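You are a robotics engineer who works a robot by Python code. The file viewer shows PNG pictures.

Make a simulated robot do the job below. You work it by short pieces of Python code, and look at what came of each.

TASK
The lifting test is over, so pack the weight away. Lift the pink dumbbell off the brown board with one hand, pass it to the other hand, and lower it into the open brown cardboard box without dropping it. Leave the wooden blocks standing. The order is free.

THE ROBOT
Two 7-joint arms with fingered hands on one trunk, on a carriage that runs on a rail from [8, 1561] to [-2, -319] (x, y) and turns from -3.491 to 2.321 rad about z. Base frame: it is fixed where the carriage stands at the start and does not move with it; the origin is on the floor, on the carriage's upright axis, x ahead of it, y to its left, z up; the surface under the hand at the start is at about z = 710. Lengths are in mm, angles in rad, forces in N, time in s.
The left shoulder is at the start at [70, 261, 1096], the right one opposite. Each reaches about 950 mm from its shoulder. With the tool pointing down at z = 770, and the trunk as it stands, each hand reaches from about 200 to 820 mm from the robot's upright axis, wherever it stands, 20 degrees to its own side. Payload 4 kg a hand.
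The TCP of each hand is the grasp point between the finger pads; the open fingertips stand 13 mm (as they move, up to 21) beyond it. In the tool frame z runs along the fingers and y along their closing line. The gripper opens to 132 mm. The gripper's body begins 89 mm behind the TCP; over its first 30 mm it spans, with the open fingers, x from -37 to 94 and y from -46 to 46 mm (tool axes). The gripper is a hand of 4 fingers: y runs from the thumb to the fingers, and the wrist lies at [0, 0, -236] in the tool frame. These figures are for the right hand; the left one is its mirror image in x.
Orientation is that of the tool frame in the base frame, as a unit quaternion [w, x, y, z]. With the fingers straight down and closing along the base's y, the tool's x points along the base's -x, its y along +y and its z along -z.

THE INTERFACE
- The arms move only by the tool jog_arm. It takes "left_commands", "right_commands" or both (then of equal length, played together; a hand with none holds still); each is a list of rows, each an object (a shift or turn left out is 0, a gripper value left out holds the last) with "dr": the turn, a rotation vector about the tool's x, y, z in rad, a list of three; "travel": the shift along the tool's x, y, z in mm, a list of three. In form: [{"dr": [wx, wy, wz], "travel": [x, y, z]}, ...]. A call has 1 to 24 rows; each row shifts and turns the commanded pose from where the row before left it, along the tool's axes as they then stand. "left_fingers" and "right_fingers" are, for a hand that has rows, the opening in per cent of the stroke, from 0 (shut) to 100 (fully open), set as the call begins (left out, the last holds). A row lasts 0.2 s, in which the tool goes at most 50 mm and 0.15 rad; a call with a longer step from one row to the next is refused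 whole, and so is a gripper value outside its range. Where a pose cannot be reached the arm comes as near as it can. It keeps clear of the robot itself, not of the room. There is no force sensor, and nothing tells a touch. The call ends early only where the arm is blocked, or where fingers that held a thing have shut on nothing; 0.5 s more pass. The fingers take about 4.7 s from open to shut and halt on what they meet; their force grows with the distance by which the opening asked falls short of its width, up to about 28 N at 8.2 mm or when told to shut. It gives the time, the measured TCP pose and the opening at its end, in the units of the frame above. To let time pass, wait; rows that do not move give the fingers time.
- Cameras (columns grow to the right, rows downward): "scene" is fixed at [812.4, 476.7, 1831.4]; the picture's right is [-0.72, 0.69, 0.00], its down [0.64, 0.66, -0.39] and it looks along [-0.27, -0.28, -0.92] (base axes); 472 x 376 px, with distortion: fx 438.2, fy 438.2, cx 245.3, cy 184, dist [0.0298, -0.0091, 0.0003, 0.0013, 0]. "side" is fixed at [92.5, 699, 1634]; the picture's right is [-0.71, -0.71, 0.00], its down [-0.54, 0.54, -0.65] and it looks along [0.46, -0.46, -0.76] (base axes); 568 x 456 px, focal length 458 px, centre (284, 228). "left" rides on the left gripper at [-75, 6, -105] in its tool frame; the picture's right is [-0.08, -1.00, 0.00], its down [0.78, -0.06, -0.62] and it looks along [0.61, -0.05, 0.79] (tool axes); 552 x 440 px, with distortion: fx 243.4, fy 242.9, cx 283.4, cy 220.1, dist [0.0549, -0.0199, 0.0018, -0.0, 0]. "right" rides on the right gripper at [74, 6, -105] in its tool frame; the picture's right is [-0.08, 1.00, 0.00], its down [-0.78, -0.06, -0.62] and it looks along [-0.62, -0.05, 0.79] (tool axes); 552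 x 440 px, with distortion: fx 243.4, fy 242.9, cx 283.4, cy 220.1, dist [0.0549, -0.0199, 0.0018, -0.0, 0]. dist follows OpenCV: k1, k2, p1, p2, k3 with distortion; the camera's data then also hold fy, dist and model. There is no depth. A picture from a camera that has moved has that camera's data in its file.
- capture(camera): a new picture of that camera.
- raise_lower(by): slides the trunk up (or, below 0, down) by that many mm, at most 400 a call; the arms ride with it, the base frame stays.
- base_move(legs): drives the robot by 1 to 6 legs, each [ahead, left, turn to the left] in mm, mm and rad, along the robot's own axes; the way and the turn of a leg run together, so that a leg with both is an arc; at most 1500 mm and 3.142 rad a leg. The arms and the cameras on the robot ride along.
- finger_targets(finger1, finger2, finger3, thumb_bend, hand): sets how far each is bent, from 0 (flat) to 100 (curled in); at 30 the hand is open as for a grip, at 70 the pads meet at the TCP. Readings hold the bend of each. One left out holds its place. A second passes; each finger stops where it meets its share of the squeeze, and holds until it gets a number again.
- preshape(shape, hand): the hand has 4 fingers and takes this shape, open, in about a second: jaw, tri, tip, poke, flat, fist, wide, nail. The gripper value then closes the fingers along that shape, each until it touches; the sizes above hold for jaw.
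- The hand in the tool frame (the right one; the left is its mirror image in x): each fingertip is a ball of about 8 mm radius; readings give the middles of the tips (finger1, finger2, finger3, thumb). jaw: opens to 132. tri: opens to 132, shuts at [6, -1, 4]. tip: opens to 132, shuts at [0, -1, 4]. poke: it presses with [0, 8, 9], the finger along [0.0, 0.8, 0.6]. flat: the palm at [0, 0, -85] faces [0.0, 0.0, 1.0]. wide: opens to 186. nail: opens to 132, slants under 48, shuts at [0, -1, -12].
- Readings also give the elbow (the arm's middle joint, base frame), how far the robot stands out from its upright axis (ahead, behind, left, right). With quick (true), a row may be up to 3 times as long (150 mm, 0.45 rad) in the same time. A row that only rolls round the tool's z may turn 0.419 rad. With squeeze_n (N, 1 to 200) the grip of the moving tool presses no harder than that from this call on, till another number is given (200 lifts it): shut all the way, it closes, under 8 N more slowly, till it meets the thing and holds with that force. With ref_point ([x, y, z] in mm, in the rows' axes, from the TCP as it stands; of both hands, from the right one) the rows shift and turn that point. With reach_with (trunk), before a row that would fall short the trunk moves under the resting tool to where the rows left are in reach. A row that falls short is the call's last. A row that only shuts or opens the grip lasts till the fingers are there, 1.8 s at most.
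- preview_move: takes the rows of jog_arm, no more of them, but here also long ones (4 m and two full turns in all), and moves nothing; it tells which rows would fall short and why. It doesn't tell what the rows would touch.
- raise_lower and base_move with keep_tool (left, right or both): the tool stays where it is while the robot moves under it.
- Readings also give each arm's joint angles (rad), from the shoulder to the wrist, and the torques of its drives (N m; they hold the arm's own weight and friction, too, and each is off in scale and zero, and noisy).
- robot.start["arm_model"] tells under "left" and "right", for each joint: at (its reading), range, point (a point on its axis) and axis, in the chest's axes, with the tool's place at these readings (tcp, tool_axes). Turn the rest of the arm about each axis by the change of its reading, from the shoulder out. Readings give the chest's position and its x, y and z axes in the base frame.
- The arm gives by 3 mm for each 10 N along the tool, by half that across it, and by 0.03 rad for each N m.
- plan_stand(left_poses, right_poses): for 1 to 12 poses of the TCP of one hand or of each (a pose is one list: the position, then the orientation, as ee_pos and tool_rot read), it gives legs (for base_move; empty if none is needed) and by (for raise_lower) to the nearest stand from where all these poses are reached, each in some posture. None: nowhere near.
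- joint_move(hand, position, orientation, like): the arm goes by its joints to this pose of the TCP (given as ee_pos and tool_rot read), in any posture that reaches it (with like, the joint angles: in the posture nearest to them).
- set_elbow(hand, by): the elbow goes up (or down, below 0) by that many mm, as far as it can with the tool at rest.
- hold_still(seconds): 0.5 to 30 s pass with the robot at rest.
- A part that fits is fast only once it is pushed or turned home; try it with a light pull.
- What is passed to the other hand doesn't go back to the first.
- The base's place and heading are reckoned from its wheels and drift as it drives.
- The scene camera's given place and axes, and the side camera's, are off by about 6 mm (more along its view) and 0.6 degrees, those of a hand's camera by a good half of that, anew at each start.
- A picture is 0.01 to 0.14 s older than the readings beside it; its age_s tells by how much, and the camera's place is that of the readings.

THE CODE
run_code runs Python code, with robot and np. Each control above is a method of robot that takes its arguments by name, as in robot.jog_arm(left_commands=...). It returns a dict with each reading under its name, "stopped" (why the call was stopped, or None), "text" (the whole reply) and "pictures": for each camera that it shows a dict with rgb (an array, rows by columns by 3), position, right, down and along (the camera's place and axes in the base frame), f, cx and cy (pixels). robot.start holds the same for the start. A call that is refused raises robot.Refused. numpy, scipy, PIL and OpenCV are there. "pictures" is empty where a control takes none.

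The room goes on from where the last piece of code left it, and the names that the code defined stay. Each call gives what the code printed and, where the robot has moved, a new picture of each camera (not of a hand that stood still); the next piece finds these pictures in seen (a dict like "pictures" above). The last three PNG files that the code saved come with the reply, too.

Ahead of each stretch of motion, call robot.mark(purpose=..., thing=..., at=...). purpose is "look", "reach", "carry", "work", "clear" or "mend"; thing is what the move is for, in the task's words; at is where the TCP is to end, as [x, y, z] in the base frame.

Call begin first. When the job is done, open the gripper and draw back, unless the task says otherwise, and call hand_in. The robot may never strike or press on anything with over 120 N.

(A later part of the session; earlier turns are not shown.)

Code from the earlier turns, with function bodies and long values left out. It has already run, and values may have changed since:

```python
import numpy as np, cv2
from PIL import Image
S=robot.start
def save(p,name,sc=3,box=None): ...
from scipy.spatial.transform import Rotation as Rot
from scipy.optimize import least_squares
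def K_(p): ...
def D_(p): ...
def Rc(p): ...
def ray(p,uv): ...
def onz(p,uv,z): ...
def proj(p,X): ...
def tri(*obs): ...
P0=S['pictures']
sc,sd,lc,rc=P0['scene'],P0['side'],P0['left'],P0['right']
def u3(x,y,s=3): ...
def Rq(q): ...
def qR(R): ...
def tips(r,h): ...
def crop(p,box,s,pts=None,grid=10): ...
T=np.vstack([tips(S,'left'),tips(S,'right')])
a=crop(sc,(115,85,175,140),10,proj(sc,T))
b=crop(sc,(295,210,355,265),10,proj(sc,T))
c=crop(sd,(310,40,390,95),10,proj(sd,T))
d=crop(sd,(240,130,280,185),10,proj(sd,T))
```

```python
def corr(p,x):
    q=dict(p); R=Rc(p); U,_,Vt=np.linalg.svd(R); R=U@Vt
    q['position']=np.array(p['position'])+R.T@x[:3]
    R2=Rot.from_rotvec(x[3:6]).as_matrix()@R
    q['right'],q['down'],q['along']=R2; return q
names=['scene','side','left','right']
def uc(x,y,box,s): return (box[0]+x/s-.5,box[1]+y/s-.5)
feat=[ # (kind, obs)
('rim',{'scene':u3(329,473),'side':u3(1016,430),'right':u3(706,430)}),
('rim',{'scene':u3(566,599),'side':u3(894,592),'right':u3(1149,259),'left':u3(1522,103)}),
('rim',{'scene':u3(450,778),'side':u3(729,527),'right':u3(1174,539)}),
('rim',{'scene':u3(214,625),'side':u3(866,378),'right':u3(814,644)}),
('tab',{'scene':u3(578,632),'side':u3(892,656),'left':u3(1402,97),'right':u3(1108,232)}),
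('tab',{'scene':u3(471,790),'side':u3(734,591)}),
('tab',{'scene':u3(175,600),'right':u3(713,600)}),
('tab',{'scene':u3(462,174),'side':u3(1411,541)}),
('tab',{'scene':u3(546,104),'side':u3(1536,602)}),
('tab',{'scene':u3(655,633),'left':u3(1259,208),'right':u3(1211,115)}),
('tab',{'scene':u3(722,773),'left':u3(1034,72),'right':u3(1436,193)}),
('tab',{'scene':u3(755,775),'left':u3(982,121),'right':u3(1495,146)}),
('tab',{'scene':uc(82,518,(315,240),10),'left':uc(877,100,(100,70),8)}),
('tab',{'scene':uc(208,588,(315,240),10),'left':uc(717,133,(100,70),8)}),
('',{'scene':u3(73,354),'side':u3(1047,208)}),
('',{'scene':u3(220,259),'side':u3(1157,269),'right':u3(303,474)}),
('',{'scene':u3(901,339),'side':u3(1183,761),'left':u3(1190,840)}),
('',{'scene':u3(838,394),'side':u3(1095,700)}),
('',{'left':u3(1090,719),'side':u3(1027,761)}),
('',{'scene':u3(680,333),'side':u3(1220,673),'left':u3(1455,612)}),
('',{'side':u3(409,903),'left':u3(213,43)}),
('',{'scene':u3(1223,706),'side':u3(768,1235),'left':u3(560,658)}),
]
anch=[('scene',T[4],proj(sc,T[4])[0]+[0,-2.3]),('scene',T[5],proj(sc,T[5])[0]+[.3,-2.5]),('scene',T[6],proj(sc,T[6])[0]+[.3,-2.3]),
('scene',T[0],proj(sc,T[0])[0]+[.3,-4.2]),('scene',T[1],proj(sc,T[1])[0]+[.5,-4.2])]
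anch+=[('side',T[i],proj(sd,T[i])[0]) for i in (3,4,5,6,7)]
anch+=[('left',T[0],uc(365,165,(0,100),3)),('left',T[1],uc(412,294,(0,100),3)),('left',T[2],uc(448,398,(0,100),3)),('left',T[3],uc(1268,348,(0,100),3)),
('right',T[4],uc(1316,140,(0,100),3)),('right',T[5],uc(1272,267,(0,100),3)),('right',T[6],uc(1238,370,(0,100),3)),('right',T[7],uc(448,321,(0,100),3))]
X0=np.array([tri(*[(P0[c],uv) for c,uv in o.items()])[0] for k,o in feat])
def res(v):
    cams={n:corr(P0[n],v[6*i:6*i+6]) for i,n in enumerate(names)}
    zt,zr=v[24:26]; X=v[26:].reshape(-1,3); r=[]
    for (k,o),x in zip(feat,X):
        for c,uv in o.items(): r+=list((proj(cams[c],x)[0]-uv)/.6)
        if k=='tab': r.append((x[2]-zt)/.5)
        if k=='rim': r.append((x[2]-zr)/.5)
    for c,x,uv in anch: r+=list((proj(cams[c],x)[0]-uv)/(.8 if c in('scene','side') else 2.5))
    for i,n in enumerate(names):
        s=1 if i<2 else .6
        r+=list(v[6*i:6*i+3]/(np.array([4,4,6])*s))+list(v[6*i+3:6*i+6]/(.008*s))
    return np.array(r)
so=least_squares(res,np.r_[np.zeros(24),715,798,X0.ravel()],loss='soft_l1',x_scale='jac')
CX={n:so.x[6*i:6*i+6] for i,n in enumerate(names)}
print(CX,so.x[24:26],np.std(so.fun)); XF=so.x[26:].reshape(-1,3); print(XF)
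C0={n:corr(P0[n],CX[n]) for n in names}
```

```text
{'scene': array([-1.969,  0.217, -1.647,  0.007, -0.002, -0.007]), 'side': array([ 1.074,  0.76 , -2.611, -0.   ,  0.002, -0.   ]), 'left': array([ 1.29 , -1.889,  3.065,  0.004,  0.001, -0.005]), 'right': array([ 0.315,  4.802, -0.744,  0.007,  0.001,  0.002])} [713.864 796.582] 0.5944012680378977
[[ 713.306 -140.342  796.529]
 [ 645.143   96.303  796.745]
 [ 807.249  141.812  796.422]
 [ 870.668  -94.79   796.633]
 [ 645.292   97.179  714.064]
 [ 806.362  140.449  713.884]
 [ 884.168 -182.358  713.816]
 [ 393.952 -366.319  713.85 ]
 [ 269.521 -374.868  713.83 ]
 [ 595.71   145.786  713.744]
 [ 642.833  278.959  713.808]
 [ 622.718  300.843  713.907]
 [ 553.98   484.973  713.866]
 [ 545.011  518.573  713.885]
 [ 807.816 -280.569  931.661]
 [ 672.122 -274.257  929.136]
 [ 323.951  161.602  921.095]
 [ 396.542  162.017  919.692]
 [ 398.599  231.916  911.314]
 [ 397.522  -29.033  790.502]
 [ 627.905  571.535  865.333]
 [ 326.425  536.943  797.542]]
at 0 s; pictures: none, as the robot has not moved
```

```python
from scipy.optimize import minimize
def pink(p):
    a=p['rgb'].astype(float); r,g,b=a[...,0],a[...,1],a[...,2]
    s=(r+b-2*g)/(r+g+b+20)
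    return np.clip((s-.12)/.2,0,1)*(r>60)
# dumbbell local frame: x along the axis, z normal to a flat
def parts(sh):
    L,hl,af,hr,c1,c2=sh   # half length, half handle, half across flats, handle radius, outer chamfer, inner taper
    ang=np.radians(np.array([[a-5,a+5] for a in range(0,360,60)]).ravel())
    rr=af/np.cos(np.radians(25))
    hexr=lambda x,k: np.c_[np.full(12,x),k*rr*np.cos(ang),k*rr*np.sin(ang)]
    a2=np.linspace(0,2*np.pi,20,endpoint=False)
    cir=lambda x,r: np.c_[np.full(20,x),r*np.cos(a2),r*np.sin(a2)]
    h=np.vstack([hexr(L,1-c1*.8/af),hexr(L-c1,1),hexr(hl+c2,1),cir(hl,hr+1.5)])
    return [h,h*[-1,1,1],np.vstack([cir(-hl,hr),cir(hl,hr)])]
def render(p,pos,R,sh,box,ss=4):
    im=np.zeros(((box[3]-box[1])*ss,(box[2]-box[0])*ss),np.uint8)
    for pt in parts(sh):
        uv=(proj(p,pos+pt@R.T)-box[:2]+.5)*ss-.5
        uv=np.clip(uv,-2e4,2e4)
        cv2.fillConvexPoly(im,cv2.convexHull((uv*16).astype(np.int32)),255,cv2.LINE_8,4)
    return cv2.resize(im.astype(np.float32)/255,None,fx=1/ss,fy=1/ss,interpolation=cv2.INTER_AREA)
views=[(C0['scene'],np.array([320,245,400,335])),(C0['left'],np.array([105,78,245,165])),(C0['side'],np.array([148,352,250,405]))]
ms=[pink(p)[b[1]:b[3],b[0]:b[2]] for p,b in views]
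def pose(v): return v[:3],Rot.from_euler('z',v[3]/100).as_matrix()
def rs(v):
    pos,R=pose(v)
    return np.concatenate([cv2.GaussianBlur(render(p,pos,R,v[4:],b,8)-m,(0,0),1).ravel() for (p,b),m in zip(views,ms)])
def fit(f,v0,h=.4,it=25):
    v=np.array(v0,float);r=f(v);lam=1e-2
    for _ in range(it):
        J=np.array([(f(v+h*e)-f(v-h*e))/(2*h) for e in np.eye(len(v))]).T
        for k in range(8):
            d=-np.linalg.solve(J.T@J+lam*np.eye(len(v)),J.T@r); r2=f(v+d)
            if r2@r2<r@r: v=v+d;r=r2;lam/=3;break
            lam*=5
        else: break
        if np.abs(d).max()<.02: break
    return v,r@r
v,c=fit(rs,[490,540,740,135,95,50,25,15,6,10]); print(v,c,np.degrees(v[3]/100))
DB=v.copy(); SH=v[4:]
out=[]
for (p,b),m in zip(views,ms):
    im=crop(p,b,6); rr=cv2.resize(render(p,*pose(v),SH,b),None,fx=6,fy=6,interpolation=cv2.INTER_LINEAR)
    cs,_=cv2.findContours((rr>.5).astype(np.uint8),cv2.RETR_LIST,cv2.CHAIN_APPROX_NONE); cv2.drawContours(im,cs,-1,(0,255,0),1)
    out.append(np.pad(im,((0,560-im.shape[0]),(0,0),(0,0))))
Image.fromarray(np.hstack(out)).save('a.png')
```

```text
[491.802 541.435 739.952 132.664  87.323  44.818  28.1    18.107   9.29   10.473] 15.878870802183165 76.01098053713787
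at 0 s; pictures: a.png
```

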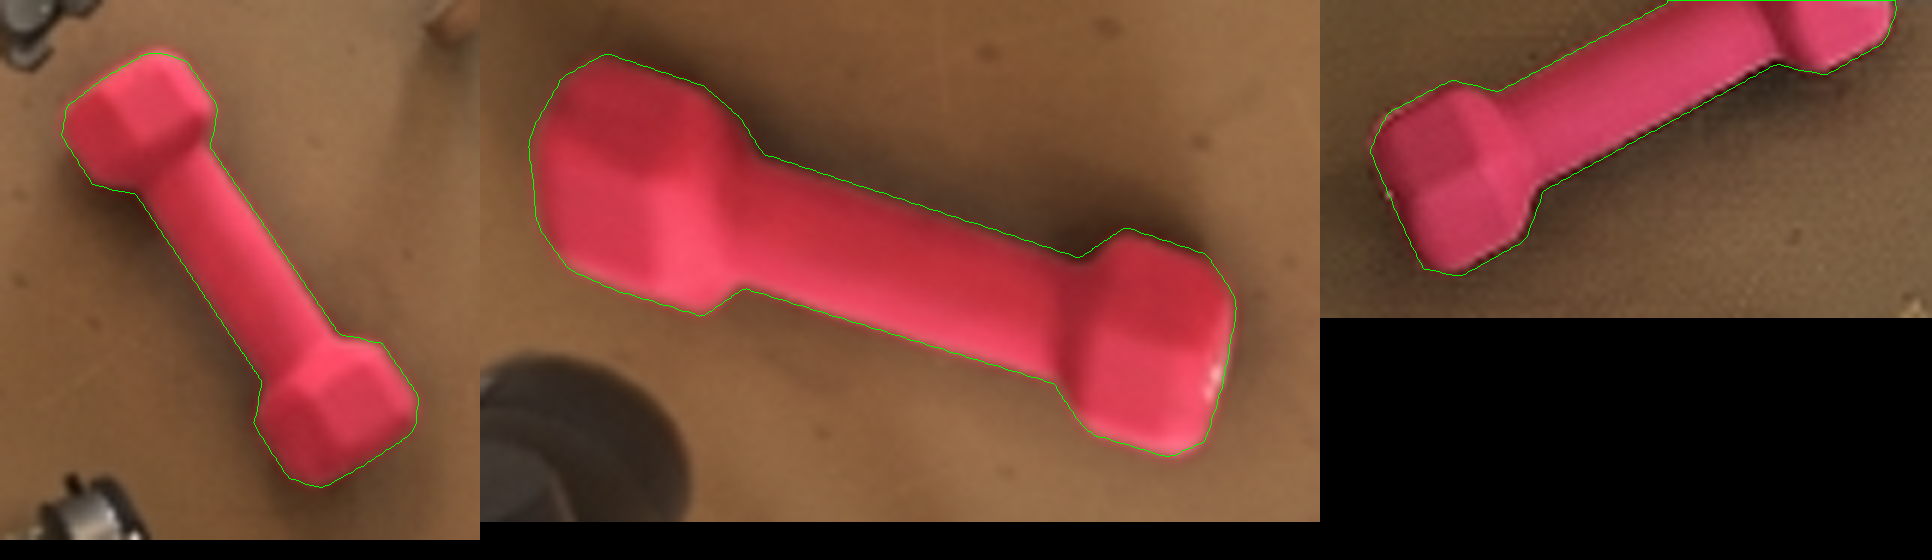

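```python
def cam_tool(p,r,h):
    R=Rq(r[h+'_tool_rot']); q=dict(p); q['position']=R.T@(p['position']-np.array(r[h+'_ee_pos']))
    for k in('right','down','along'): q[k]=R.T@p[k]
    return q
CT={h:cam_tool(C0[h],S,h) for h in('left','right')}
def onx(p,uv,x):
    o,d=ray(p,uv); return o+d*(x-o[0])/d[0]
print(CT['left']['position'],CT['right']['position'])
for x in (32,34,36):
    print('R f',onx(CT['right'],u3(1398,443),x-1),onx(CT['right'],u3(1472,585),x),'L f',onx(CT['left'],u3(270,476),-x+1),onx(CT['left'],u3(176,637),-x))
for x in (10,12,14):
    print('R t',onx(CT['right'],u3(386,647),x-1),onx(CT['right'],u3(362,793),x),'L t',onx(CT['left'],u3(1339,677),-x+1),onx(CT['left'],u3(1370,842),-x))
print('disc',onx(CT['right'],u3(1362,570),34),onx(CT['right'],u3(1595,610),34),onx(CT['right'],u3(264,835),12),onx(CT['right'],u3(463,775),12))
def Rdown(head,tilt=0):
    # tool pointing down, tool x at heading (deg), then turned about the tool's x by tilt (deg)
    a=np.radians(head); x=np.array([np.cos(a),np.sin(a),0]); z=np.array([0,0,-1.]); R=np.c_[x,np.cross(z,x),z]
    return R@Rot.from_euler('x',tilt,degrees=True).as_matrix()
def row(p0,R0,p1,R1): return {'travel':[float(a) for a in R0.T@(np.array(p1)-p0)],'dr':[float(a) for a in Rot.from_matrix(R0.T@R1).as_rotvec()]}
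def cur(r,h): return np.array(r[h+'_ee_pos'],float),Rq(r[h+'_tool_rot'])
def rows(poses): return [row(*a,*b) for a,b in zip(poses[:-1],poses[1:])]
RL=Rdown(180,40); RR=Rdown(0,40); print(RL,RR)
H=np.array([560,60,1020.])
pl=[cur(S,'left'),(np.array([490,541,860.]),Rdown(256)),(np.array([490,541,742.]),Rdown(256)),(np.array([500,541,950.]),Rdown(256)),(H+[-17,0,0],RL),(H+[-17,0,0],RL)]
pr=[cur(S,'right'),(np.array([600,-100,1100.]),Rdown(270)),(np.array([600,-100,1100.]),Rdown(330,20)),(H+[17,0,0]-100*RR[:,2],RR),(H+[17,0,0]-100*RR[:,2],RR),(H+[17,0,0],RR)]
o=robot.preview_move(left_commands=rows(pl),right_commands=rows(pr)); print(o)
```

```text
[ -74.396    4.882 -101.123] [  73.566    4.857 -108.248]
R f [ 31.     71.278 -16.207] [ 32.     58.832 -49.756] L f [-31.     71.753 -16.106] [-32.     59.647 -49.035]
R f [ 33.     68.158 -20.531] [ 34.     56.235 -52.571] L f [-33.     68.671 -20.024] [-34.     57.064 -51.492]
R f [ 35.     65.037 -24.856] [ 36.     53.638 -55.385] L f [-35.     65.589 -23.942] [-36.     54.48  -53.949]
R t [  9.    -72.769 -16.331] [ 10.    -59.028 -47.955] L t [ -9.    -73.325 -15.242] [-10.    -59.142 -47.208]
R t [ 11.    -70.364 -19.178] [ 12.    -57.018 -49.852] L t [-11.    -70.933 -17.868] [-12.    -57.153 -48.882]
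R t [ 13.    -67.96  -22.025] [ 14.    -55.008 -51.749] L t [-13.    -68.541 -20.495] [-14.    -55.165 -50.557]
disc [ 34.     48.965 -49.13 ] [ 34.     62.802 -57.132] [ 12.    -64.967 -55.285] [ 12.    -46.034 -47.924]
[[-1.     0.    -0.   ]
 [ 0.     0.766 -0.643]
 [ 0.    -0.643 -0.766]] [[ 1.     0.     0.   ]
 [ 0.    -0.766  0.643]
 [ 0.    -0.643 -0.766]]
{'stopped': None, 'text': 'every row is in reach\nleft fingertips at the last pose, as now bent (base frame): [[566.0, 114.0, 969.0], [543.0, 114.0, 969.0], [520.0, 114.0, 969.0], [543.0, 0.0, 1066.0]]\nright fingertips at the last pose, as now bent (base frame): [[600.0, 6.0, 969.0], [577.0, 6.0, 969.0], [554.0, 6.0, 969.0], [577.0, 119.0, 1065.0]]', 'every row is in reach': '', 'left fingertips at the last pose, as now bent (base frame)': [[566.0, 114.0, 969.0], [543.0, 114.0, 969.0], [520.0, 114.0, 969.0], [543.0, 0.0, 1066.0]], 'right fingertips at the last pose, as now bent (base frame)': [[600.0, 6.0, 969.0], [577.0, 6.0, 969.0], [554.0, 6.0, 969.0], [577.0, 119.0, 1065.0]], 'pictures': {}}
at 0 s; pictures: scene, side
```

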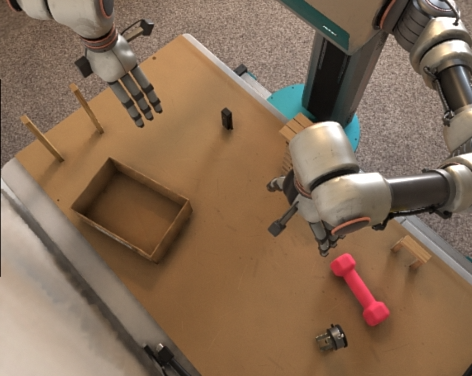

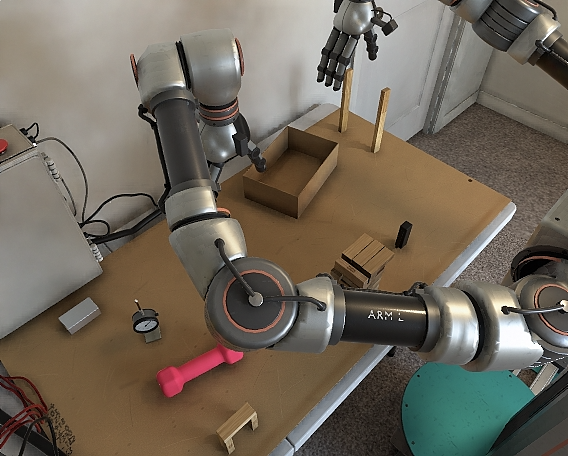

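```python
def chain(f):
    a=np.radians(np.array([28,21,12.])*(1-f)+np.array([0.5,-21.5,-41.5])*f); P=[np.array([36,-88.6])]
    for l,t in zip((44,33,24.5),a): P.append(P[-1]+l*np.array([np.sin(t),np.cos(t)]))
    return np.array(P)
fs=np.linspace(0,1,101); ty=np.array([chain(f)[-1,0] for f in fs])
def hand_sph(gap):
    P=chain(np.interp(gap/2+8,ty[::-1],fs[::-1])); out=[];lab=[]
    for n,x,s,rad in(('f',23,1,(11,10.5,9.5,8)),('f',0,1,(11,10.5,9.5,8)),('f',-23,1,(11,10.5,9.5,8)),('t',0,-1,(13,13,12,10))):
        for i in range(3):
            for t in np.linspace(0,1,8):
                q=P[i]*(1-t)+P[i+1]*t; out.append([x,s*(q[0]+(2 if s<0 and i==2 else 0)),q[1],rad[i]*(1-t)+rad[i+1]*t]);lab.append(n)
    for x in np.linspace(-25,25,5):
        for y in np.linspace(-32,32,7):
            for z in(-99,-120): out.append([x,y,z,14]);lab.append('p')
    return np.array(out),np.array(lab)
def clr(pa,Ra,ga,pb,Rb,gb):
    A,la=hand_sph(ga);B,lb=hand_sph(gb)
    d=np.linalg.norm((pa+A[:,:3]@Ra.T)[:,None]-(pb+B[:,:3]@Rb.T)[None],axis=2)-A[:,3:4]-B[None,:,3]
    return {a+b:d[la==a][:,lb==b].min() for a,b in('ff','tt','ft','tf','tp','pt','pp')}
for tl in(35,37.5,40,45):
  for off in(16,18):
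    for dep in (0,3):
      RL=Rdown(180,tl);RR=Rdown(0,tl); pa=np.array([-off,0,0])+dep*RL[:,2];pb=np.array([off,0,0])+dep*RR[:,2]
      cs=[clr(pa,RL,33,pb-s*RR[:,2],RR,56) for s in range(0,80,5)]+[clr(pa,RL,33,pb,RR,g) for g in(33,40,48)]
      print(tl,off,dep,{k:round(min(c[k] for c in cs),1) for k in cs[0]})
rim=XF[:4]; BC=rim.mean(0); bl=(rim[1]-rim[0]+rim[2]-rim[3])/2; bh=np.degrees(np.arctan2(bl[1],bl[0])); print(BC,np.linalg.norm(bl),bh,np.linalg.norm(rim[2]-rim[1]),np.linalg.norm(rim[3]-rim[0]))
RL=Rdown(180,40); RR=Rdown(0,40); RP=Rdown(bh+180,20); print(RP)
H=np.array([600,100,950.])
pr=[cur(S,'right'),(np.array([620,-60,1070.]),Rdown(270,20)),(H+[17,0,0]-100*RR[:,2],RR),(H+[17,0,0],RR),(np.array([760,-15,880.]),RP),(np.array([775,-12,744.]),RP)]
print(robot.preview_move(right_commands=rows(pr))['text'])
```

```text
35 16 0 {'ff': np.float64(15.0), 'tt': np.float64(6.0), 'ft': np.float64(-1.4), 'tf': np.float64(1.9), 'tp': np.float64(16.0), 'pt': np.float64(10.3), 'pp': np.float64(33.4)}
35 16 3 {'ff': np.float64(11.7), 'tt': np.float64(6.0), 'ft': np.float64(-3.6), 'tf': np.float64(-0.4), 'tp': np.float64(13.6), 'pt': np.float64(7.5), 'pp': np.float64(30.0)}
35 18 0 {'ff': np.float64(15.3), 'tt': np.float64(10.0), 'ft': np.float64(0.8), 'tf': np.float64(3.9), 'tp': np.float64(16.8), 'pt': np.float64(11.3), 'pp': np.float64(33.2)}
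35 18 3 {'ff': np.float64(12.0), 'tt': np.float64(10.0), 'ft': np.float64(-1.1), 'tf': np.float64(1.8), 'tp': np.float64(14.5), 'pt': np.float64(8.5), 'pp': np.float64(29.7)}
37.5 16 0 {'ff': np.float64(13.1), 'tt': np.float64(6.1), 'ft': np.float64(1.3), 'tf': np.float64(3.9), 'tp': np.float64(20.2), 'pt': np.float64(15.5), 'pp': np.float64(42.0)}
37.5 16 3 {'ff': np.float64(9.7), 'tt': np.float64(6.1), 'ft': np.float64(-0.8), 'tf': np.float64(1.5), 'tp': np.float64(17.6), 'pt': np.float64(12.6), 'pp': np.float64(38.3)}
37.5 18 0 {'ff': np.float64(13.5), 'tt': np.float64(10.1), 'ft': np.float64(3.3), 'tf': np.float64(5.7), 'tp': np.float64(20.9), 'pt': np.float64(16.3), 'pp': np.float64(41.8)}
37.5 18 3 {'ff': np.float64(10.1), 'tt': np.float64(10.0), 'ft': np.float64(1.3), 'tf': np.float64(3.5), 'tp': np.float64(18.4), 'pt': np.float64(13.5), 'pp': np.float64(38.1)}
40 16 0 {'ff': np.float64(11.3), 'tt': np.float64(6.1), 'ft': np.float64(4.4), 'tf': np.float64(5.9), 'tp': np.float64(23.7), 'pt': np.float64(20.0), 'pp': np.float64(50.4)}
40 16 3 {'ff': np.float64(7.7), 'tt': np.float64(6.0), 'ft': np.float64(2.0), 'tf': np.float64(3.5), 'tp': np.float64(21.1), 'pt': np.float64(17.1), 'pp': np.float64(46.6)}
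40 18 0 {'ff': np.float64(11.6), 'tt': np.float64(10.1), 'ft': np.float64(6.1), 'tf': np.float64(7.6), 'tp': np.float64(24.4), 'pt': np.float64(20.8), 'pp': np.float64(50.3)}
40 18 3 {'ff': np.float64(8.1), 'tt': np.float64(10.0), 'ft': np.float64(3.9), 'tf': np.float64(5.4), 'tp': np.float64(21.8), 'pt': np.float64(17.9), 'pp': np.float64(46.4)}
45 16 0 {'ff': np.float64(7.5), 'tt': np.float64(6.2), 'ft': np.float64(10.3), 'tf': np.float64(10.4), 'tp': np.float64(32.0), 'pt': np.float64(27.8), 'pp': np.float64(66.9)}
45 16 3 {'ff': np.float64(3.6), 'tt': np.float64(6.0), 'ft': np.float64(8.0), 'tf': np.float64(7.5), 'tp': np.float64(28.5), 'pt': np.float64(24.8), 'pp': np.float64(62.7)}
45 18 0 {'ff': np.float64(7.9), 'tt': np.float64(10.2), 'ft': np.float64(11.7), 'tf': np.float64(11.8), 'tp': np.float64(32.6), 'pt': np.float64(28.4), 'pp': np.float64(66.8)}
45 18 3 {'ff': np.float64(4.1), 'tt': np.float64(10.0), 'ft': np.float64(9.5), 'tf': np.float64(9.1), 'tp': np.float64(29.2), 'pt': np.float64(25.4), 'pp': np.float64(62.5)}
[759.092   0.746 796.582] 245.60000815143846 105.53820343263774 168.37321708014505 163.82213336491603
[[ 0.268 -0.905  0.33 ]
 [-0.963 -0.252  0.092]
 [ 0.    -0.342 -0.94 ]]
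every row is in reach
right fingertips at the last pose, as now bent (base frame): [[715.0, -53.0, 714.0], [709.0, -31.0, 714.0], [703.0, -9.0, 714.0], [844.0, 7.0, 766.0]]
at 0 s; pictures: scene, side
```

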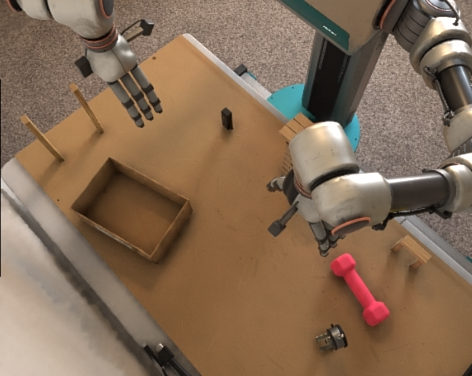

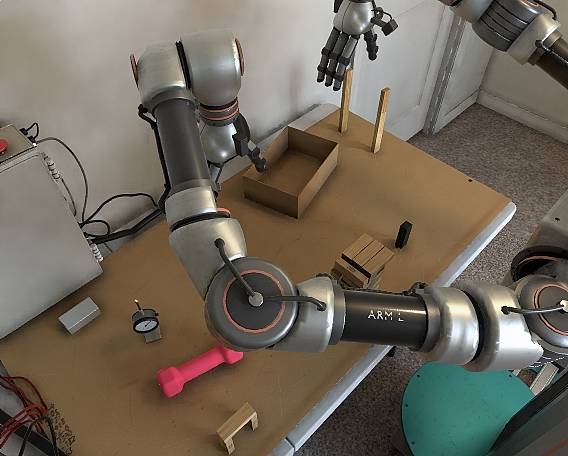

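```python
from scipy.interpolate import BPoly
def ease(n,ramp=.3):
    t=(np.arange(n)+.5)/n; w=np.minimum(1,np.minimum(t,1-t)/ramp); w=np.sin(w*np.pi/2); return np.r_[0,np.cumsum(w)/w.sum()]
def bez(P):
    P=np.array(P,float); b=BPoly(P[:,None,:],[0,1]); u=np.linspace(0,1,400); X=b(u); s=np.r_[0,np.cumsum(np.linalg.norm(np.diff(X,axis=0),axis=1))]+1e-9*u
    return lambda a: b(np.interp(a*s[-1],s,u))
def chk(rw): return max(np.linalg.norm(r['travel']) for r in rw),max(np.linalg.norm(r['dr']) for r in rw)
def show(r,hs=('left','right')):
    print('stopped',r['stopped'],'t',r['time_s'],'chest',r['chest position'])
    for h in hs:
        p,R=cur(r,h); print(h,p,'err',p-CMD[h][0],'rot err',Rot.from_matrix(CMD[h][1].T@R).as_rotvec())
        for k in('grip_width','bend','fingertips','joint angles','joint torques','elbow'): print('  ',k,r[h+'_'+k])
CMD={'left':(np.array([562.3,364.5,1076.5]),Rdown(180)),'right':(np.array([634.5,-49.7,1103.]),Rdown(180))}
hd=np.degrees(DB[3]/100)+180; RG=Rdown(hd); G=DB[:3]+17.5*RG[:,0]; print(G)
pre=G+[0,0,70]
f=bez([CMD['left'][0],pre+[0,0,140],pre])
ps=[(f(s),Rdown(180+(hd-180)*s)) for s in ease(14)]
rw=rows(ps); print(chk(rw)); pv=robot.preview_move(left_commands=rw)['text']; print(pv)
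if pv.startswith('every row'):
    robot.mark(purpose='reach',thing='pink dumbbell',at=[float(a) for a in G])
    r1=robot.jog_arm(left_commands=rw,left_fingers=52); CMD['left']=ps[-1]; show(r1,['left'])
```

```text
[487.571 524.454 739.952]
(np.float64(30.26152595022887), np.float64(0.12085722734686177))
every row is in reach
left fingertips at the last pose, as now bent (base frame): [[421.0, 565.0, 805.0], [416.0, 542.0, 805.0], [410.0, 520.0, 805.0], [561.0, 506.0, 806.0]]
stopped None t 3.2 chest [1.3, -1.2, 1096.7]
left [486.9 524.2 809.6] err [-0.671 -0.254 -0.352] rot err [ 0.     0.003 -0.   ]
   grip_width 68.5
   bend [49.0, 49.0, 49.0, 49.0]
   fingertips [[-23.0, 41.8, 5.2], [-0.2, 42.7, 4.8], [22.7, 41.7, 5.7], [0.1, -44.4, 3.7]]
   joint angles [1.587, 1.374, -1.731, 1.566, -1.564, 1.426, -0.054]
   joint torques [14.67, 1.04, 9.4, 0.14, 1.05, 0.07, -0.23]
   elbow [170.8, 619.8, 1090.0]
at 3 s; pictures: scene, left, side
```

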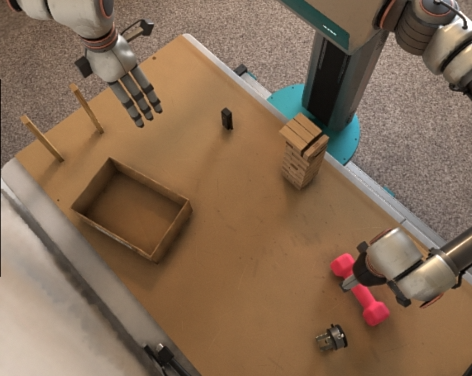

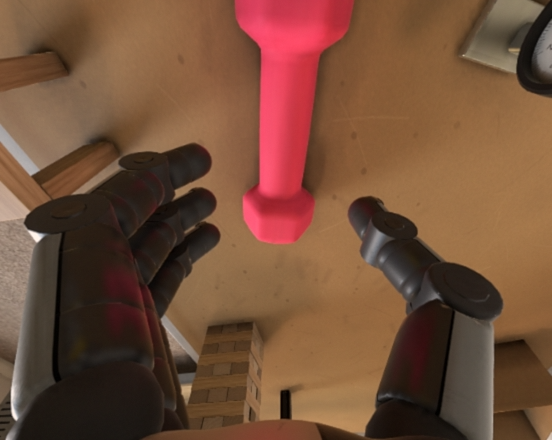

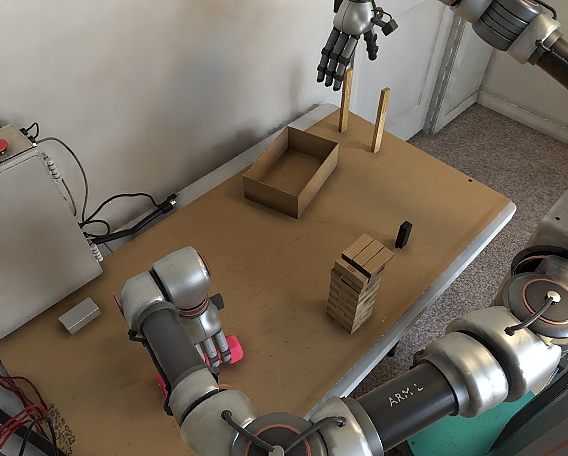

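```python
L1=corr(seen['left'],CX['left']); 
def pink(p):
    a=p['rgb'].astype(float); r,g,b=a[...,0],a[...,1],a[...,2]
    s=(r+b-2*g)/(r+g+b+20)
    return np.clip((s-.17)/.2,0,1)*np.clip((r-95)/30,0,1)
views=[(C0['scene'],np.array([320,245,400,335])),(C0['left'],np.array([105,78,245,165])),(C0['side'],np.array([148,352,250,405])),(L1,np.array([225,0,365,252]))]
ms=[pink(p)[b[1]:b[3],b[0]:b[2]] for p,b in views]
ms[3][190:,115:]=0
v,c=fit(rs,DB); print(v,c,np.degrees(v[3]/100))
def over(p,pos,R,sh,b,s):
    b=np.array(b); im=crop(p,b,s); rr=cv2.resize(render(p,pos,R,sh,b),None,fx=s,fy=s,interpolation=cv2.INTER_LINEAR)
    cs,_=cv2.findContours((rr>.5).astype(np.uint8),cv2.RETR_LIST,cv2.CHAIN_APPROX_NONE); cv2.drawContours(im,cs,-1,(0,255,0),1); return im
Image.fromarray(over(L1,*pose(v),v[4:],(0,0,552,440),3)).save('a.png')
DB2=v.copy()
```

```text
[491.304 541.334 740.495 132.441  85.938  45.995  27.003  17.065   7.187   9.143] 40.867398410100364 75.88307650402366
at 3 s; pictures: a.png
```

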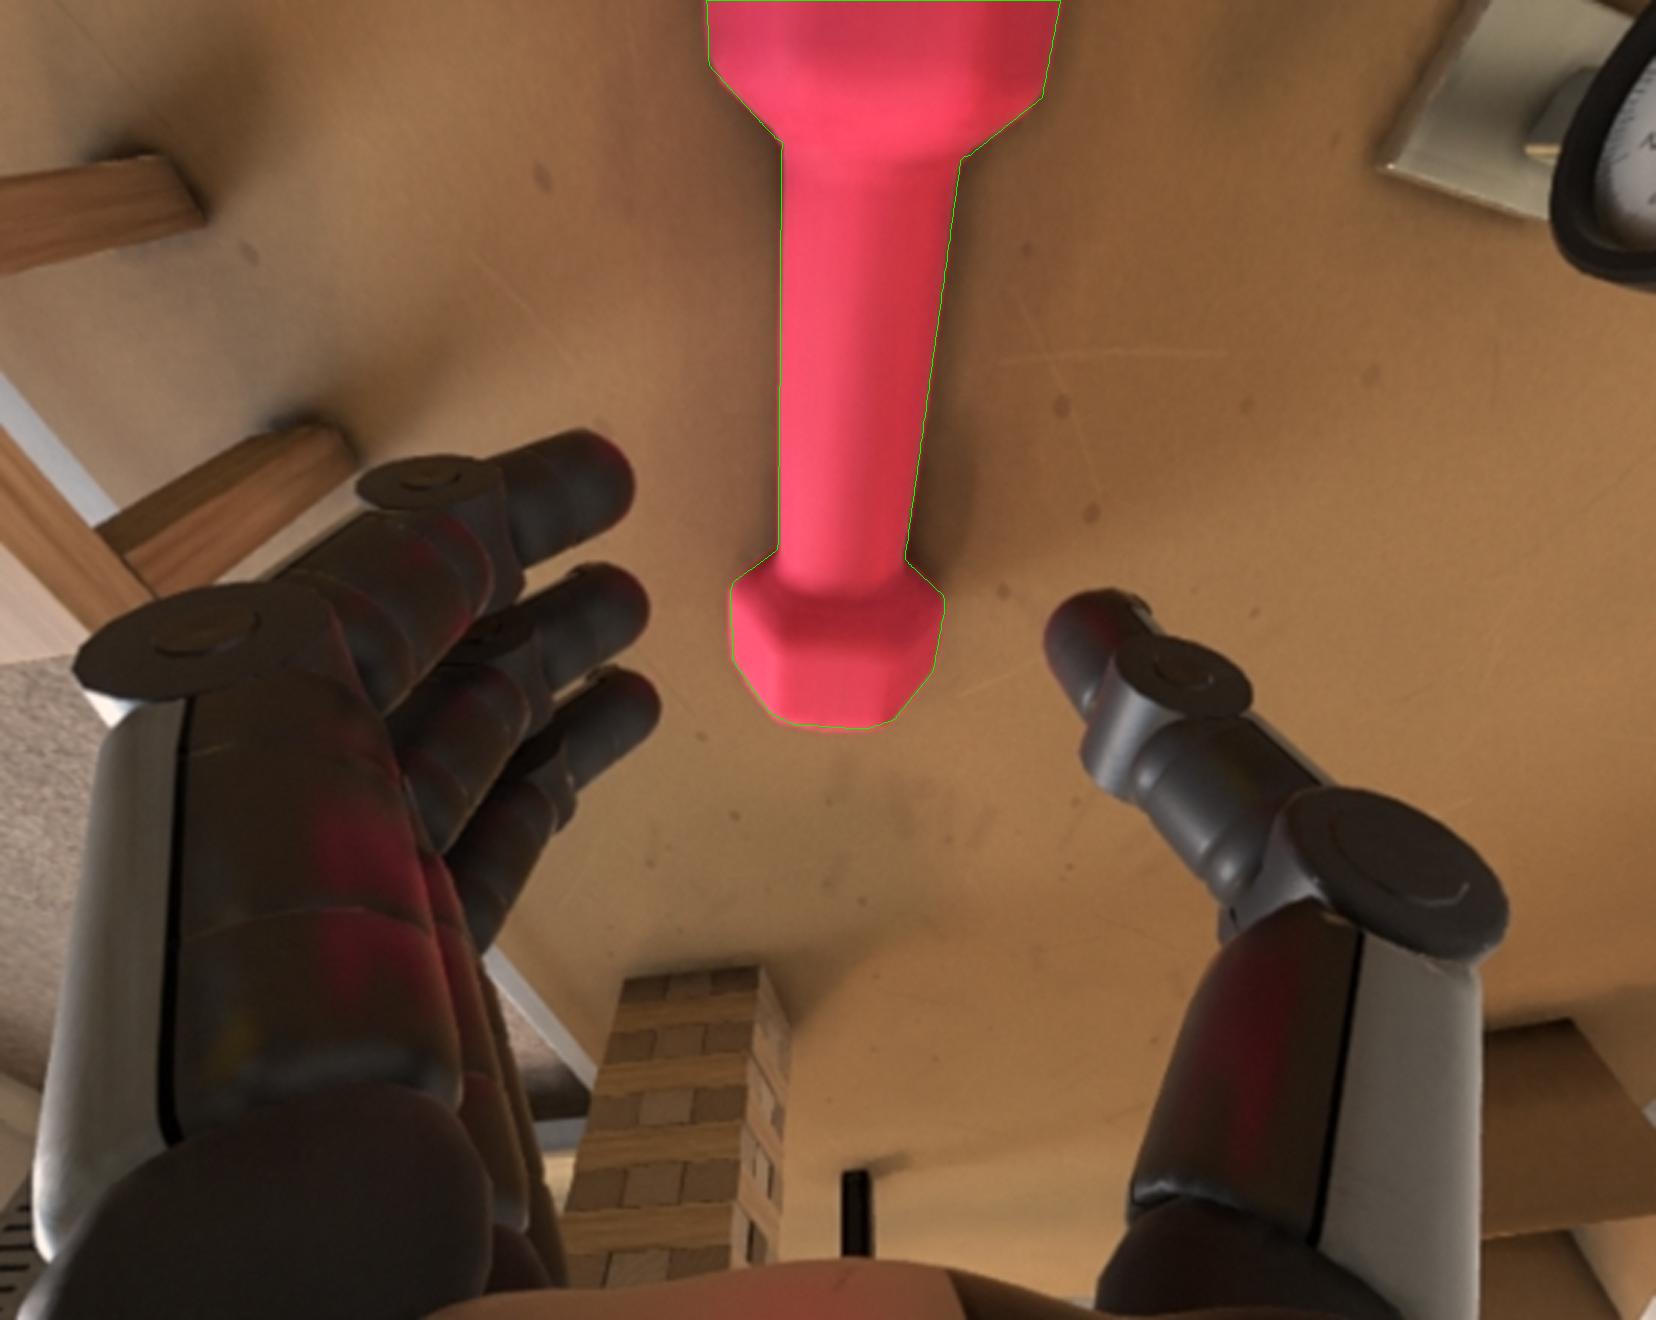

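```python
SH=DB2[4:]; hd=np.degrees(DB2[3]/100)+180; RG=Rdown(hd); G=DB2[:3]+17.5*RG[:,0]; G[2]=737
def lin(a,b,n,ramp=.4):
    w=Rot.from_matrix(a[1].T@b[1]).as_rotvec()
    return [(a[0]+(b[0]-a[0])*s,a[1]@Rot.from_rotvec(w*s).as_matrix()) for s in ease(n,ramp)]
Z={'travel':[0,0,0],'dr':[0,0,0]}
ps=lin(CMD['left'],(G,RG),6)
robot.mark(purpose='reach',thing='pink dumbbell',at=[float(a) for a in G])
r2=robot.jog_arm(left_commands=rows(ps)); CMD['left']=ps[-1]; show(r2,['left'])
if r2['stopped'] is None and np.linalg.norm(cur(r2,'left')[0]-G)<3:
    r3=robot.jog_arm(left_commands=[Z],left_fingers=0); show(r3,['left'])
```

```text
stopped None t 4.7 chest [1.2, -1.1, 1096.7]
left [487.4 524.8 737.4] err [0.364 0.438 0.4  ] rot err [ 0.     0.003 -0.001]
   grip_width 68.5
   bend [49.0, 49.0, 49.0, 49.0]
   fingertips [[-23.0, 41.8, 5.2], [-0.2, 42.7, 4.8], [22.7, 41.7, 5.7], [0.1, -44.4, 3.7]]
   joint angles [1.45, 1.335, -1.768, 1.518, -1.58, 1.253, -0.061]
   joint torques [15.69, 4.2, 9.73, -0.45, 0.85, 0.18, -0.12]
   elbow [184.0, 615.2, 1079.7]
stopped None t 7.5 chest [1.3, -0.9, 1096.7]
left [486.9 525.5 735.3] err [-0.136  1.138 -1.7  ] rot err [0.002 0.001 0.002]
   grip_width 29.6
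   bend [62.0, 62.0, 62.0, 60.0]
   fingertips [[-23.1, 21.0, 4.7], [0.0, 21.0, 5.0], [23.0, 21.1, 5.0], [0.3, -23.0, 3.5]]
   joint angles [1.449, 1.335, -1.77, 1.518, -1.581, 1.253, -0.061]
   joint torques [16.71, 3.62, 10.38, -0.34, 1.03, -0.08, -0.22]
   elbow [184.0, 615.2, 1079.7]
at 8 s; pictures: scene, left, side
```

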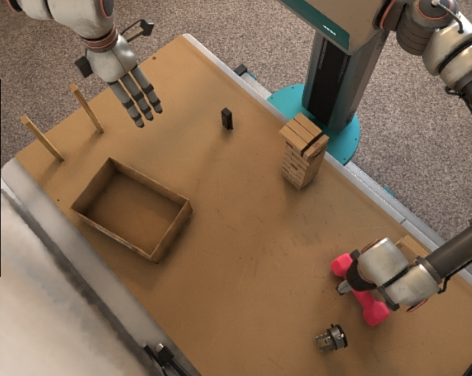

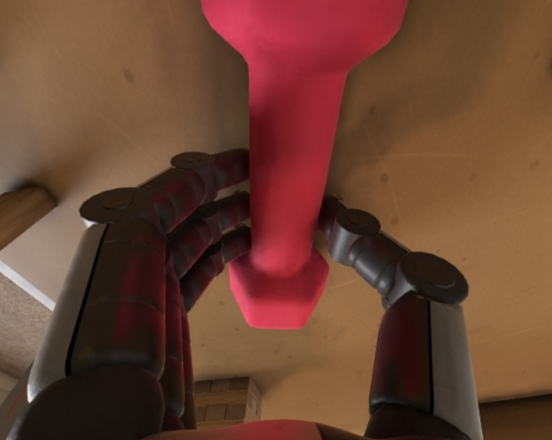

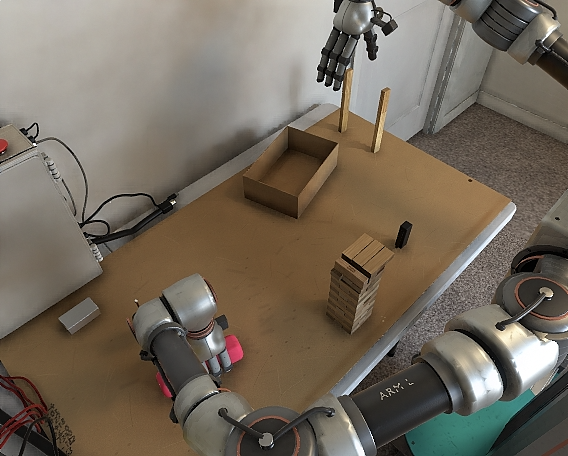

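```python
L3=corr(seen['left'],CX['left'])
up=G+[0,0,70]; ps=lin(CMD['left'],(up,RG),7)
robot.mark(purpose='carry',thing='pink dumbbell',at=[float(a) for a in up])
r4=robot.jog_arm(left_commands=rows(ps)); CMD['left']=ps[-1]; show(r4,['left'])
def fitpose(views,pos,R,wts=None):
    ms=[pink(p)[b[1]:b[3],b[0]:b[2]] for p,b in views]
    if wts is None: wts=[1]*len(views)
    po=lambda v:(pos+R@v[:3],R@Rot.from_rotvec(v[3:]/60).as_matrix())
    f=lambda v:np.concatenate([cv2.GaussianBlur(((render(p,*po(v),SH,np.array(b),4)-m)*w).astype(np.float32),(0,0),1.5).ravel() for (p,b),m,w in zip(views,ms,wts)])
    v,c=fit(f,np.zeros(6)); return (*po(v),c)
def notdark(p,b,th=85):
    a=p['rgb'][b[1]:b[3],b[0]:b[2]].astype(float); d=((a[...,0]<th)|(a[...,0]<1.15*a[...,2])).astype(np.uint8)
    return 1-cv2.dilate(d,np.ones((5,5),np.uint8))
def toolcam(h,p): q=dict(CT[h]); q['rgb']=p['rgb']; return q
ims=[]
for p in (L3,seen['left']):
    q=toolcam('left',p); b=(180,0,430,350)
    pos,R,c=fitpose([(q,b)],np.array([-17.5,0,-5]),np.eye(3),[notdark(q,b)]); print(pos,np.degrees(Rot.from_matrix(R).as_rotvec()),c)
    ims.append(over(q,pos,R,SH,(0,0,552,440),3))
DL=(pos,R)
Image.fromarray(ims[1]).save('a.png')
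```

```text
stopped None t 9.6 chest [0.0, 0.5, 1097.5]
left [486.7 525.  808.8] err [-0.336  0.638  1.8  ] rot err [-0.002  0.003 -0.001]
   grip_width 28.0
   bend [62.0, 62.0, 62.0, 61.0]
   fingertips [[-23.4, 21.3, 6.4], [0.0, 21.0, 5.0], [23.0, 21.1, 5.0], [0.1, -22.7, 3.1]]
   joint angles [1.545, 1.377, -1.682, 1.571, -1.574, 1.435, -0.052]
   joint torques [18.64, 2.33, 12.13, -0.14, 1.23, 0.31, -0.06]
   elbow [172.2, 622.1, 1092.6]
[-19.093  -0.831  -1.983] [ 0.618  0.345 -0.026] 1079.9264
[-19.093  -0.831  -1.983] [ 0.618  0.345 -0.026] 1079.9264
at 10 s; pictures: scene, left, side, a.png
```

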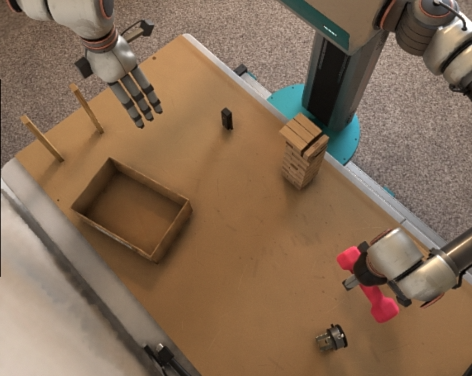

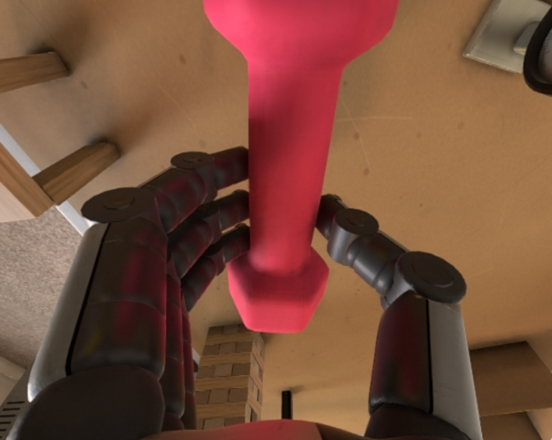

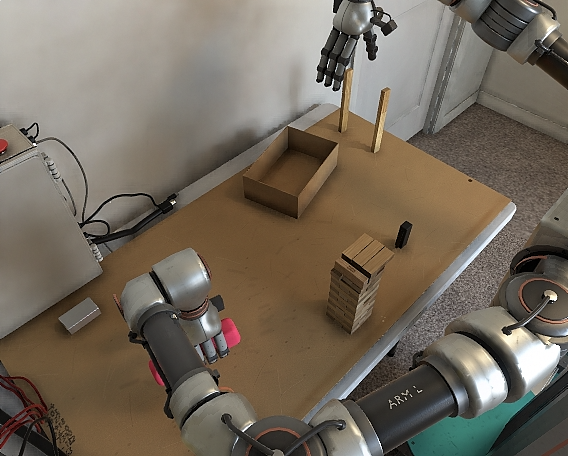

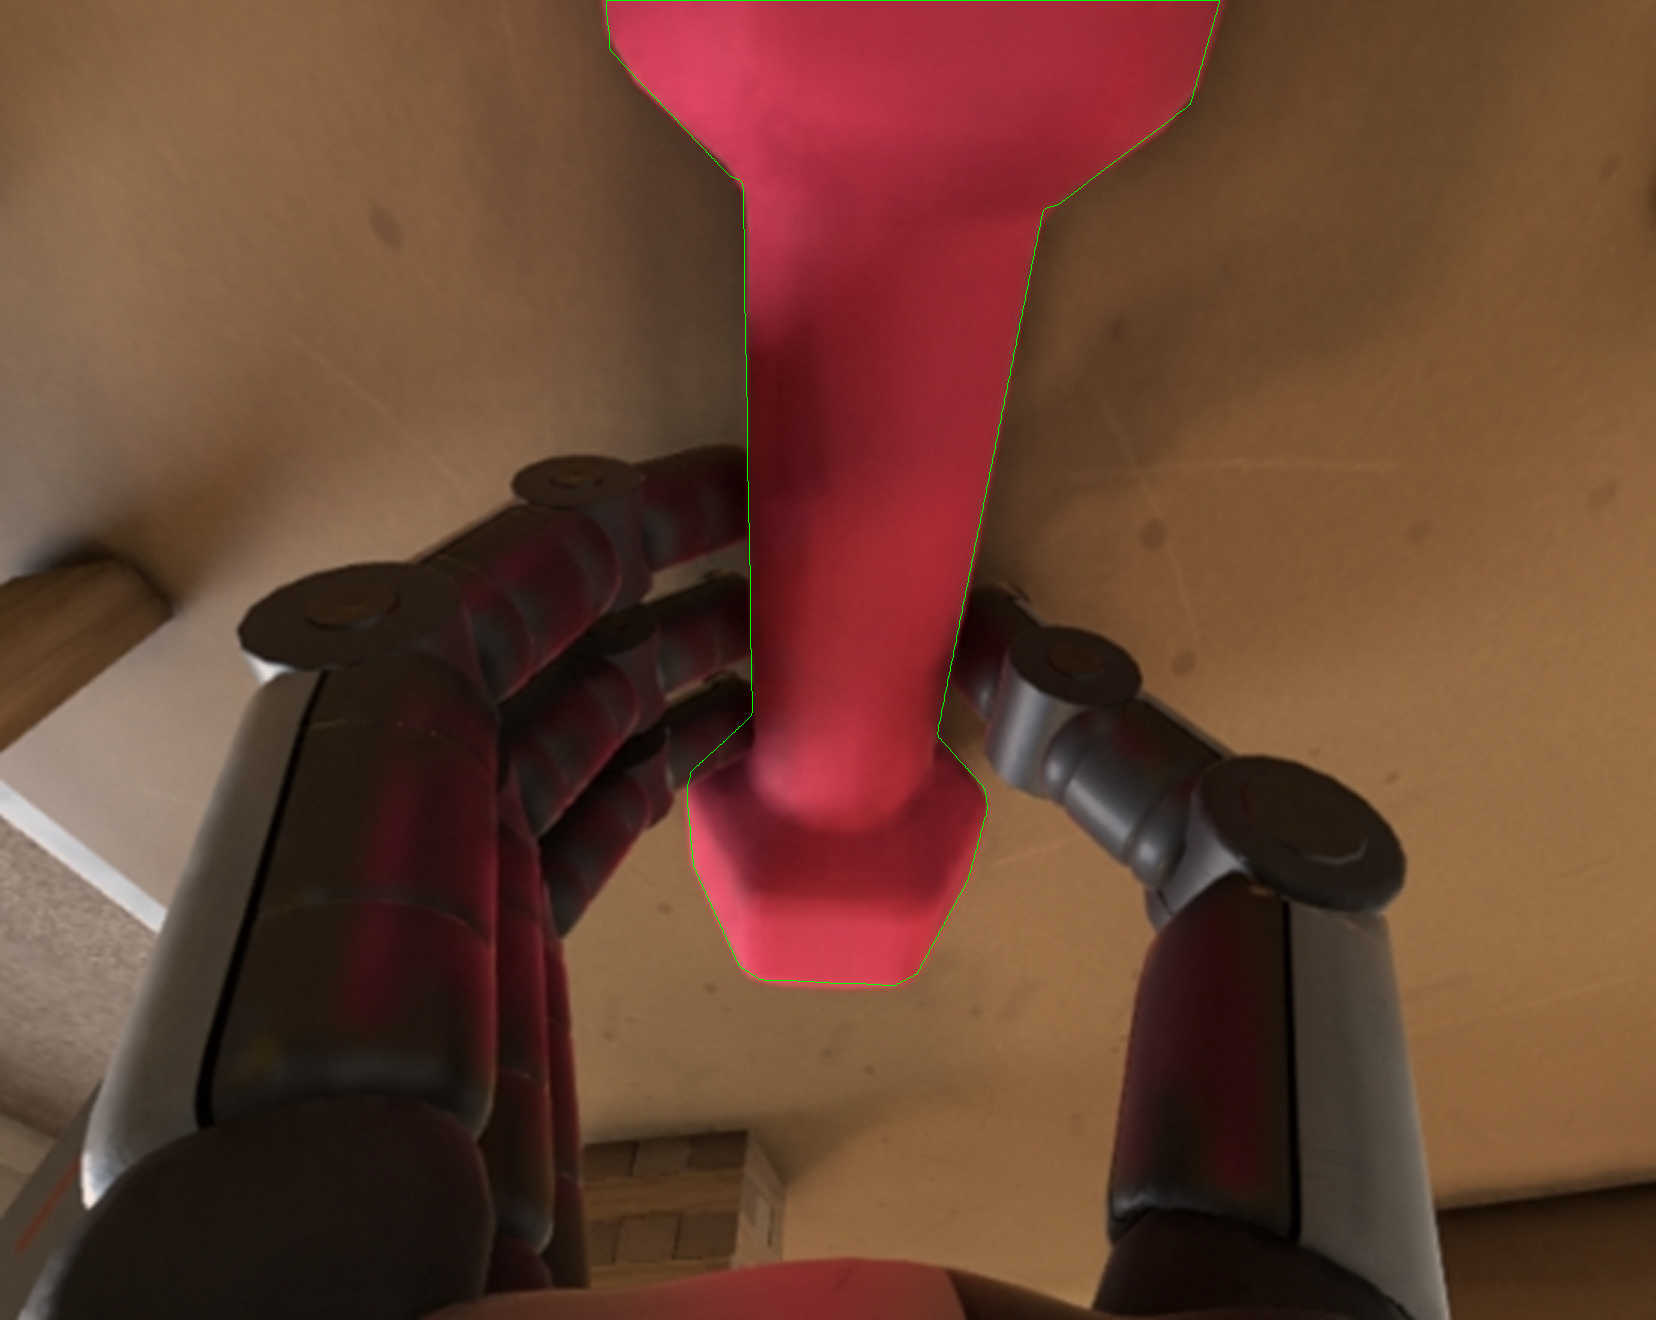

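```python
def pink(p):
    a=p['rgb'].astype(float); r,g,b=a[...,0],a[...,1],a[...,2]
    s=(r+b-2*g)/(r+g+b+20)
    return np.clip((s-.17)/.2,0,1)*np.clip((r-70)/20,0,1)
q=toolcam('left',seen['left']); b=(180,0,430,350)
pos,R,c=fitpose([(q,b)],np.array([-17.5,0,-3]),np.eye(3),[notdark(q,b)]); print(pos,np.degrees(Rot.from_matrix(R).as_rotvec()),c)
DL=(pos,R); Image.fromarray(over(q,pos,R,SH,(0,0,552,440),3)).save('a.png')
c=CT['left']
for nm,d,p_,td,tp in(('132',(270,476),(176,637),(1339,677),(1370,842)),('68',(432,477),(205,633),(1183,675),(1398,857)),('29',(578,478),(352,607),(1075,663),(1302,820))):
    print(nm,onx(c,u3(*d),-32.5),onx(c,u3(*p_),-34),onx(c,u3(*td),-11.5),onx(c,u3(*tp),-13))
print('thumb dip far face',onx(c,u3(1040,795),11),onx(c,u3(1090,703),-11))
```

```text
[-19.189  -0.312   0.083] [ 2.442  4.101 -0.177] 56.08557
132 [-32.5    69.441 -19.045] [-34.     57.064 -51.492] [-11.5   -70.335 -18.525] [-13.    -56.159 -49.719]
68 [-32.5    52.67  -16.276] [-34.     55.327 -50.773] [-11.5   -47.194 -20.167] [-13.    -58.109 -51.533]
29 [-32.5    36.207 -13.605] [-34.     46.316 -45.981] [-11.5   -32.089 -18.804] [-13.    -50.038 -47.16 ]
thumb dip far face [ 11.    -31.201 -23.935] [-11.    -32.271 -26.86 ]
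at 10 s; pictures: a.png
```

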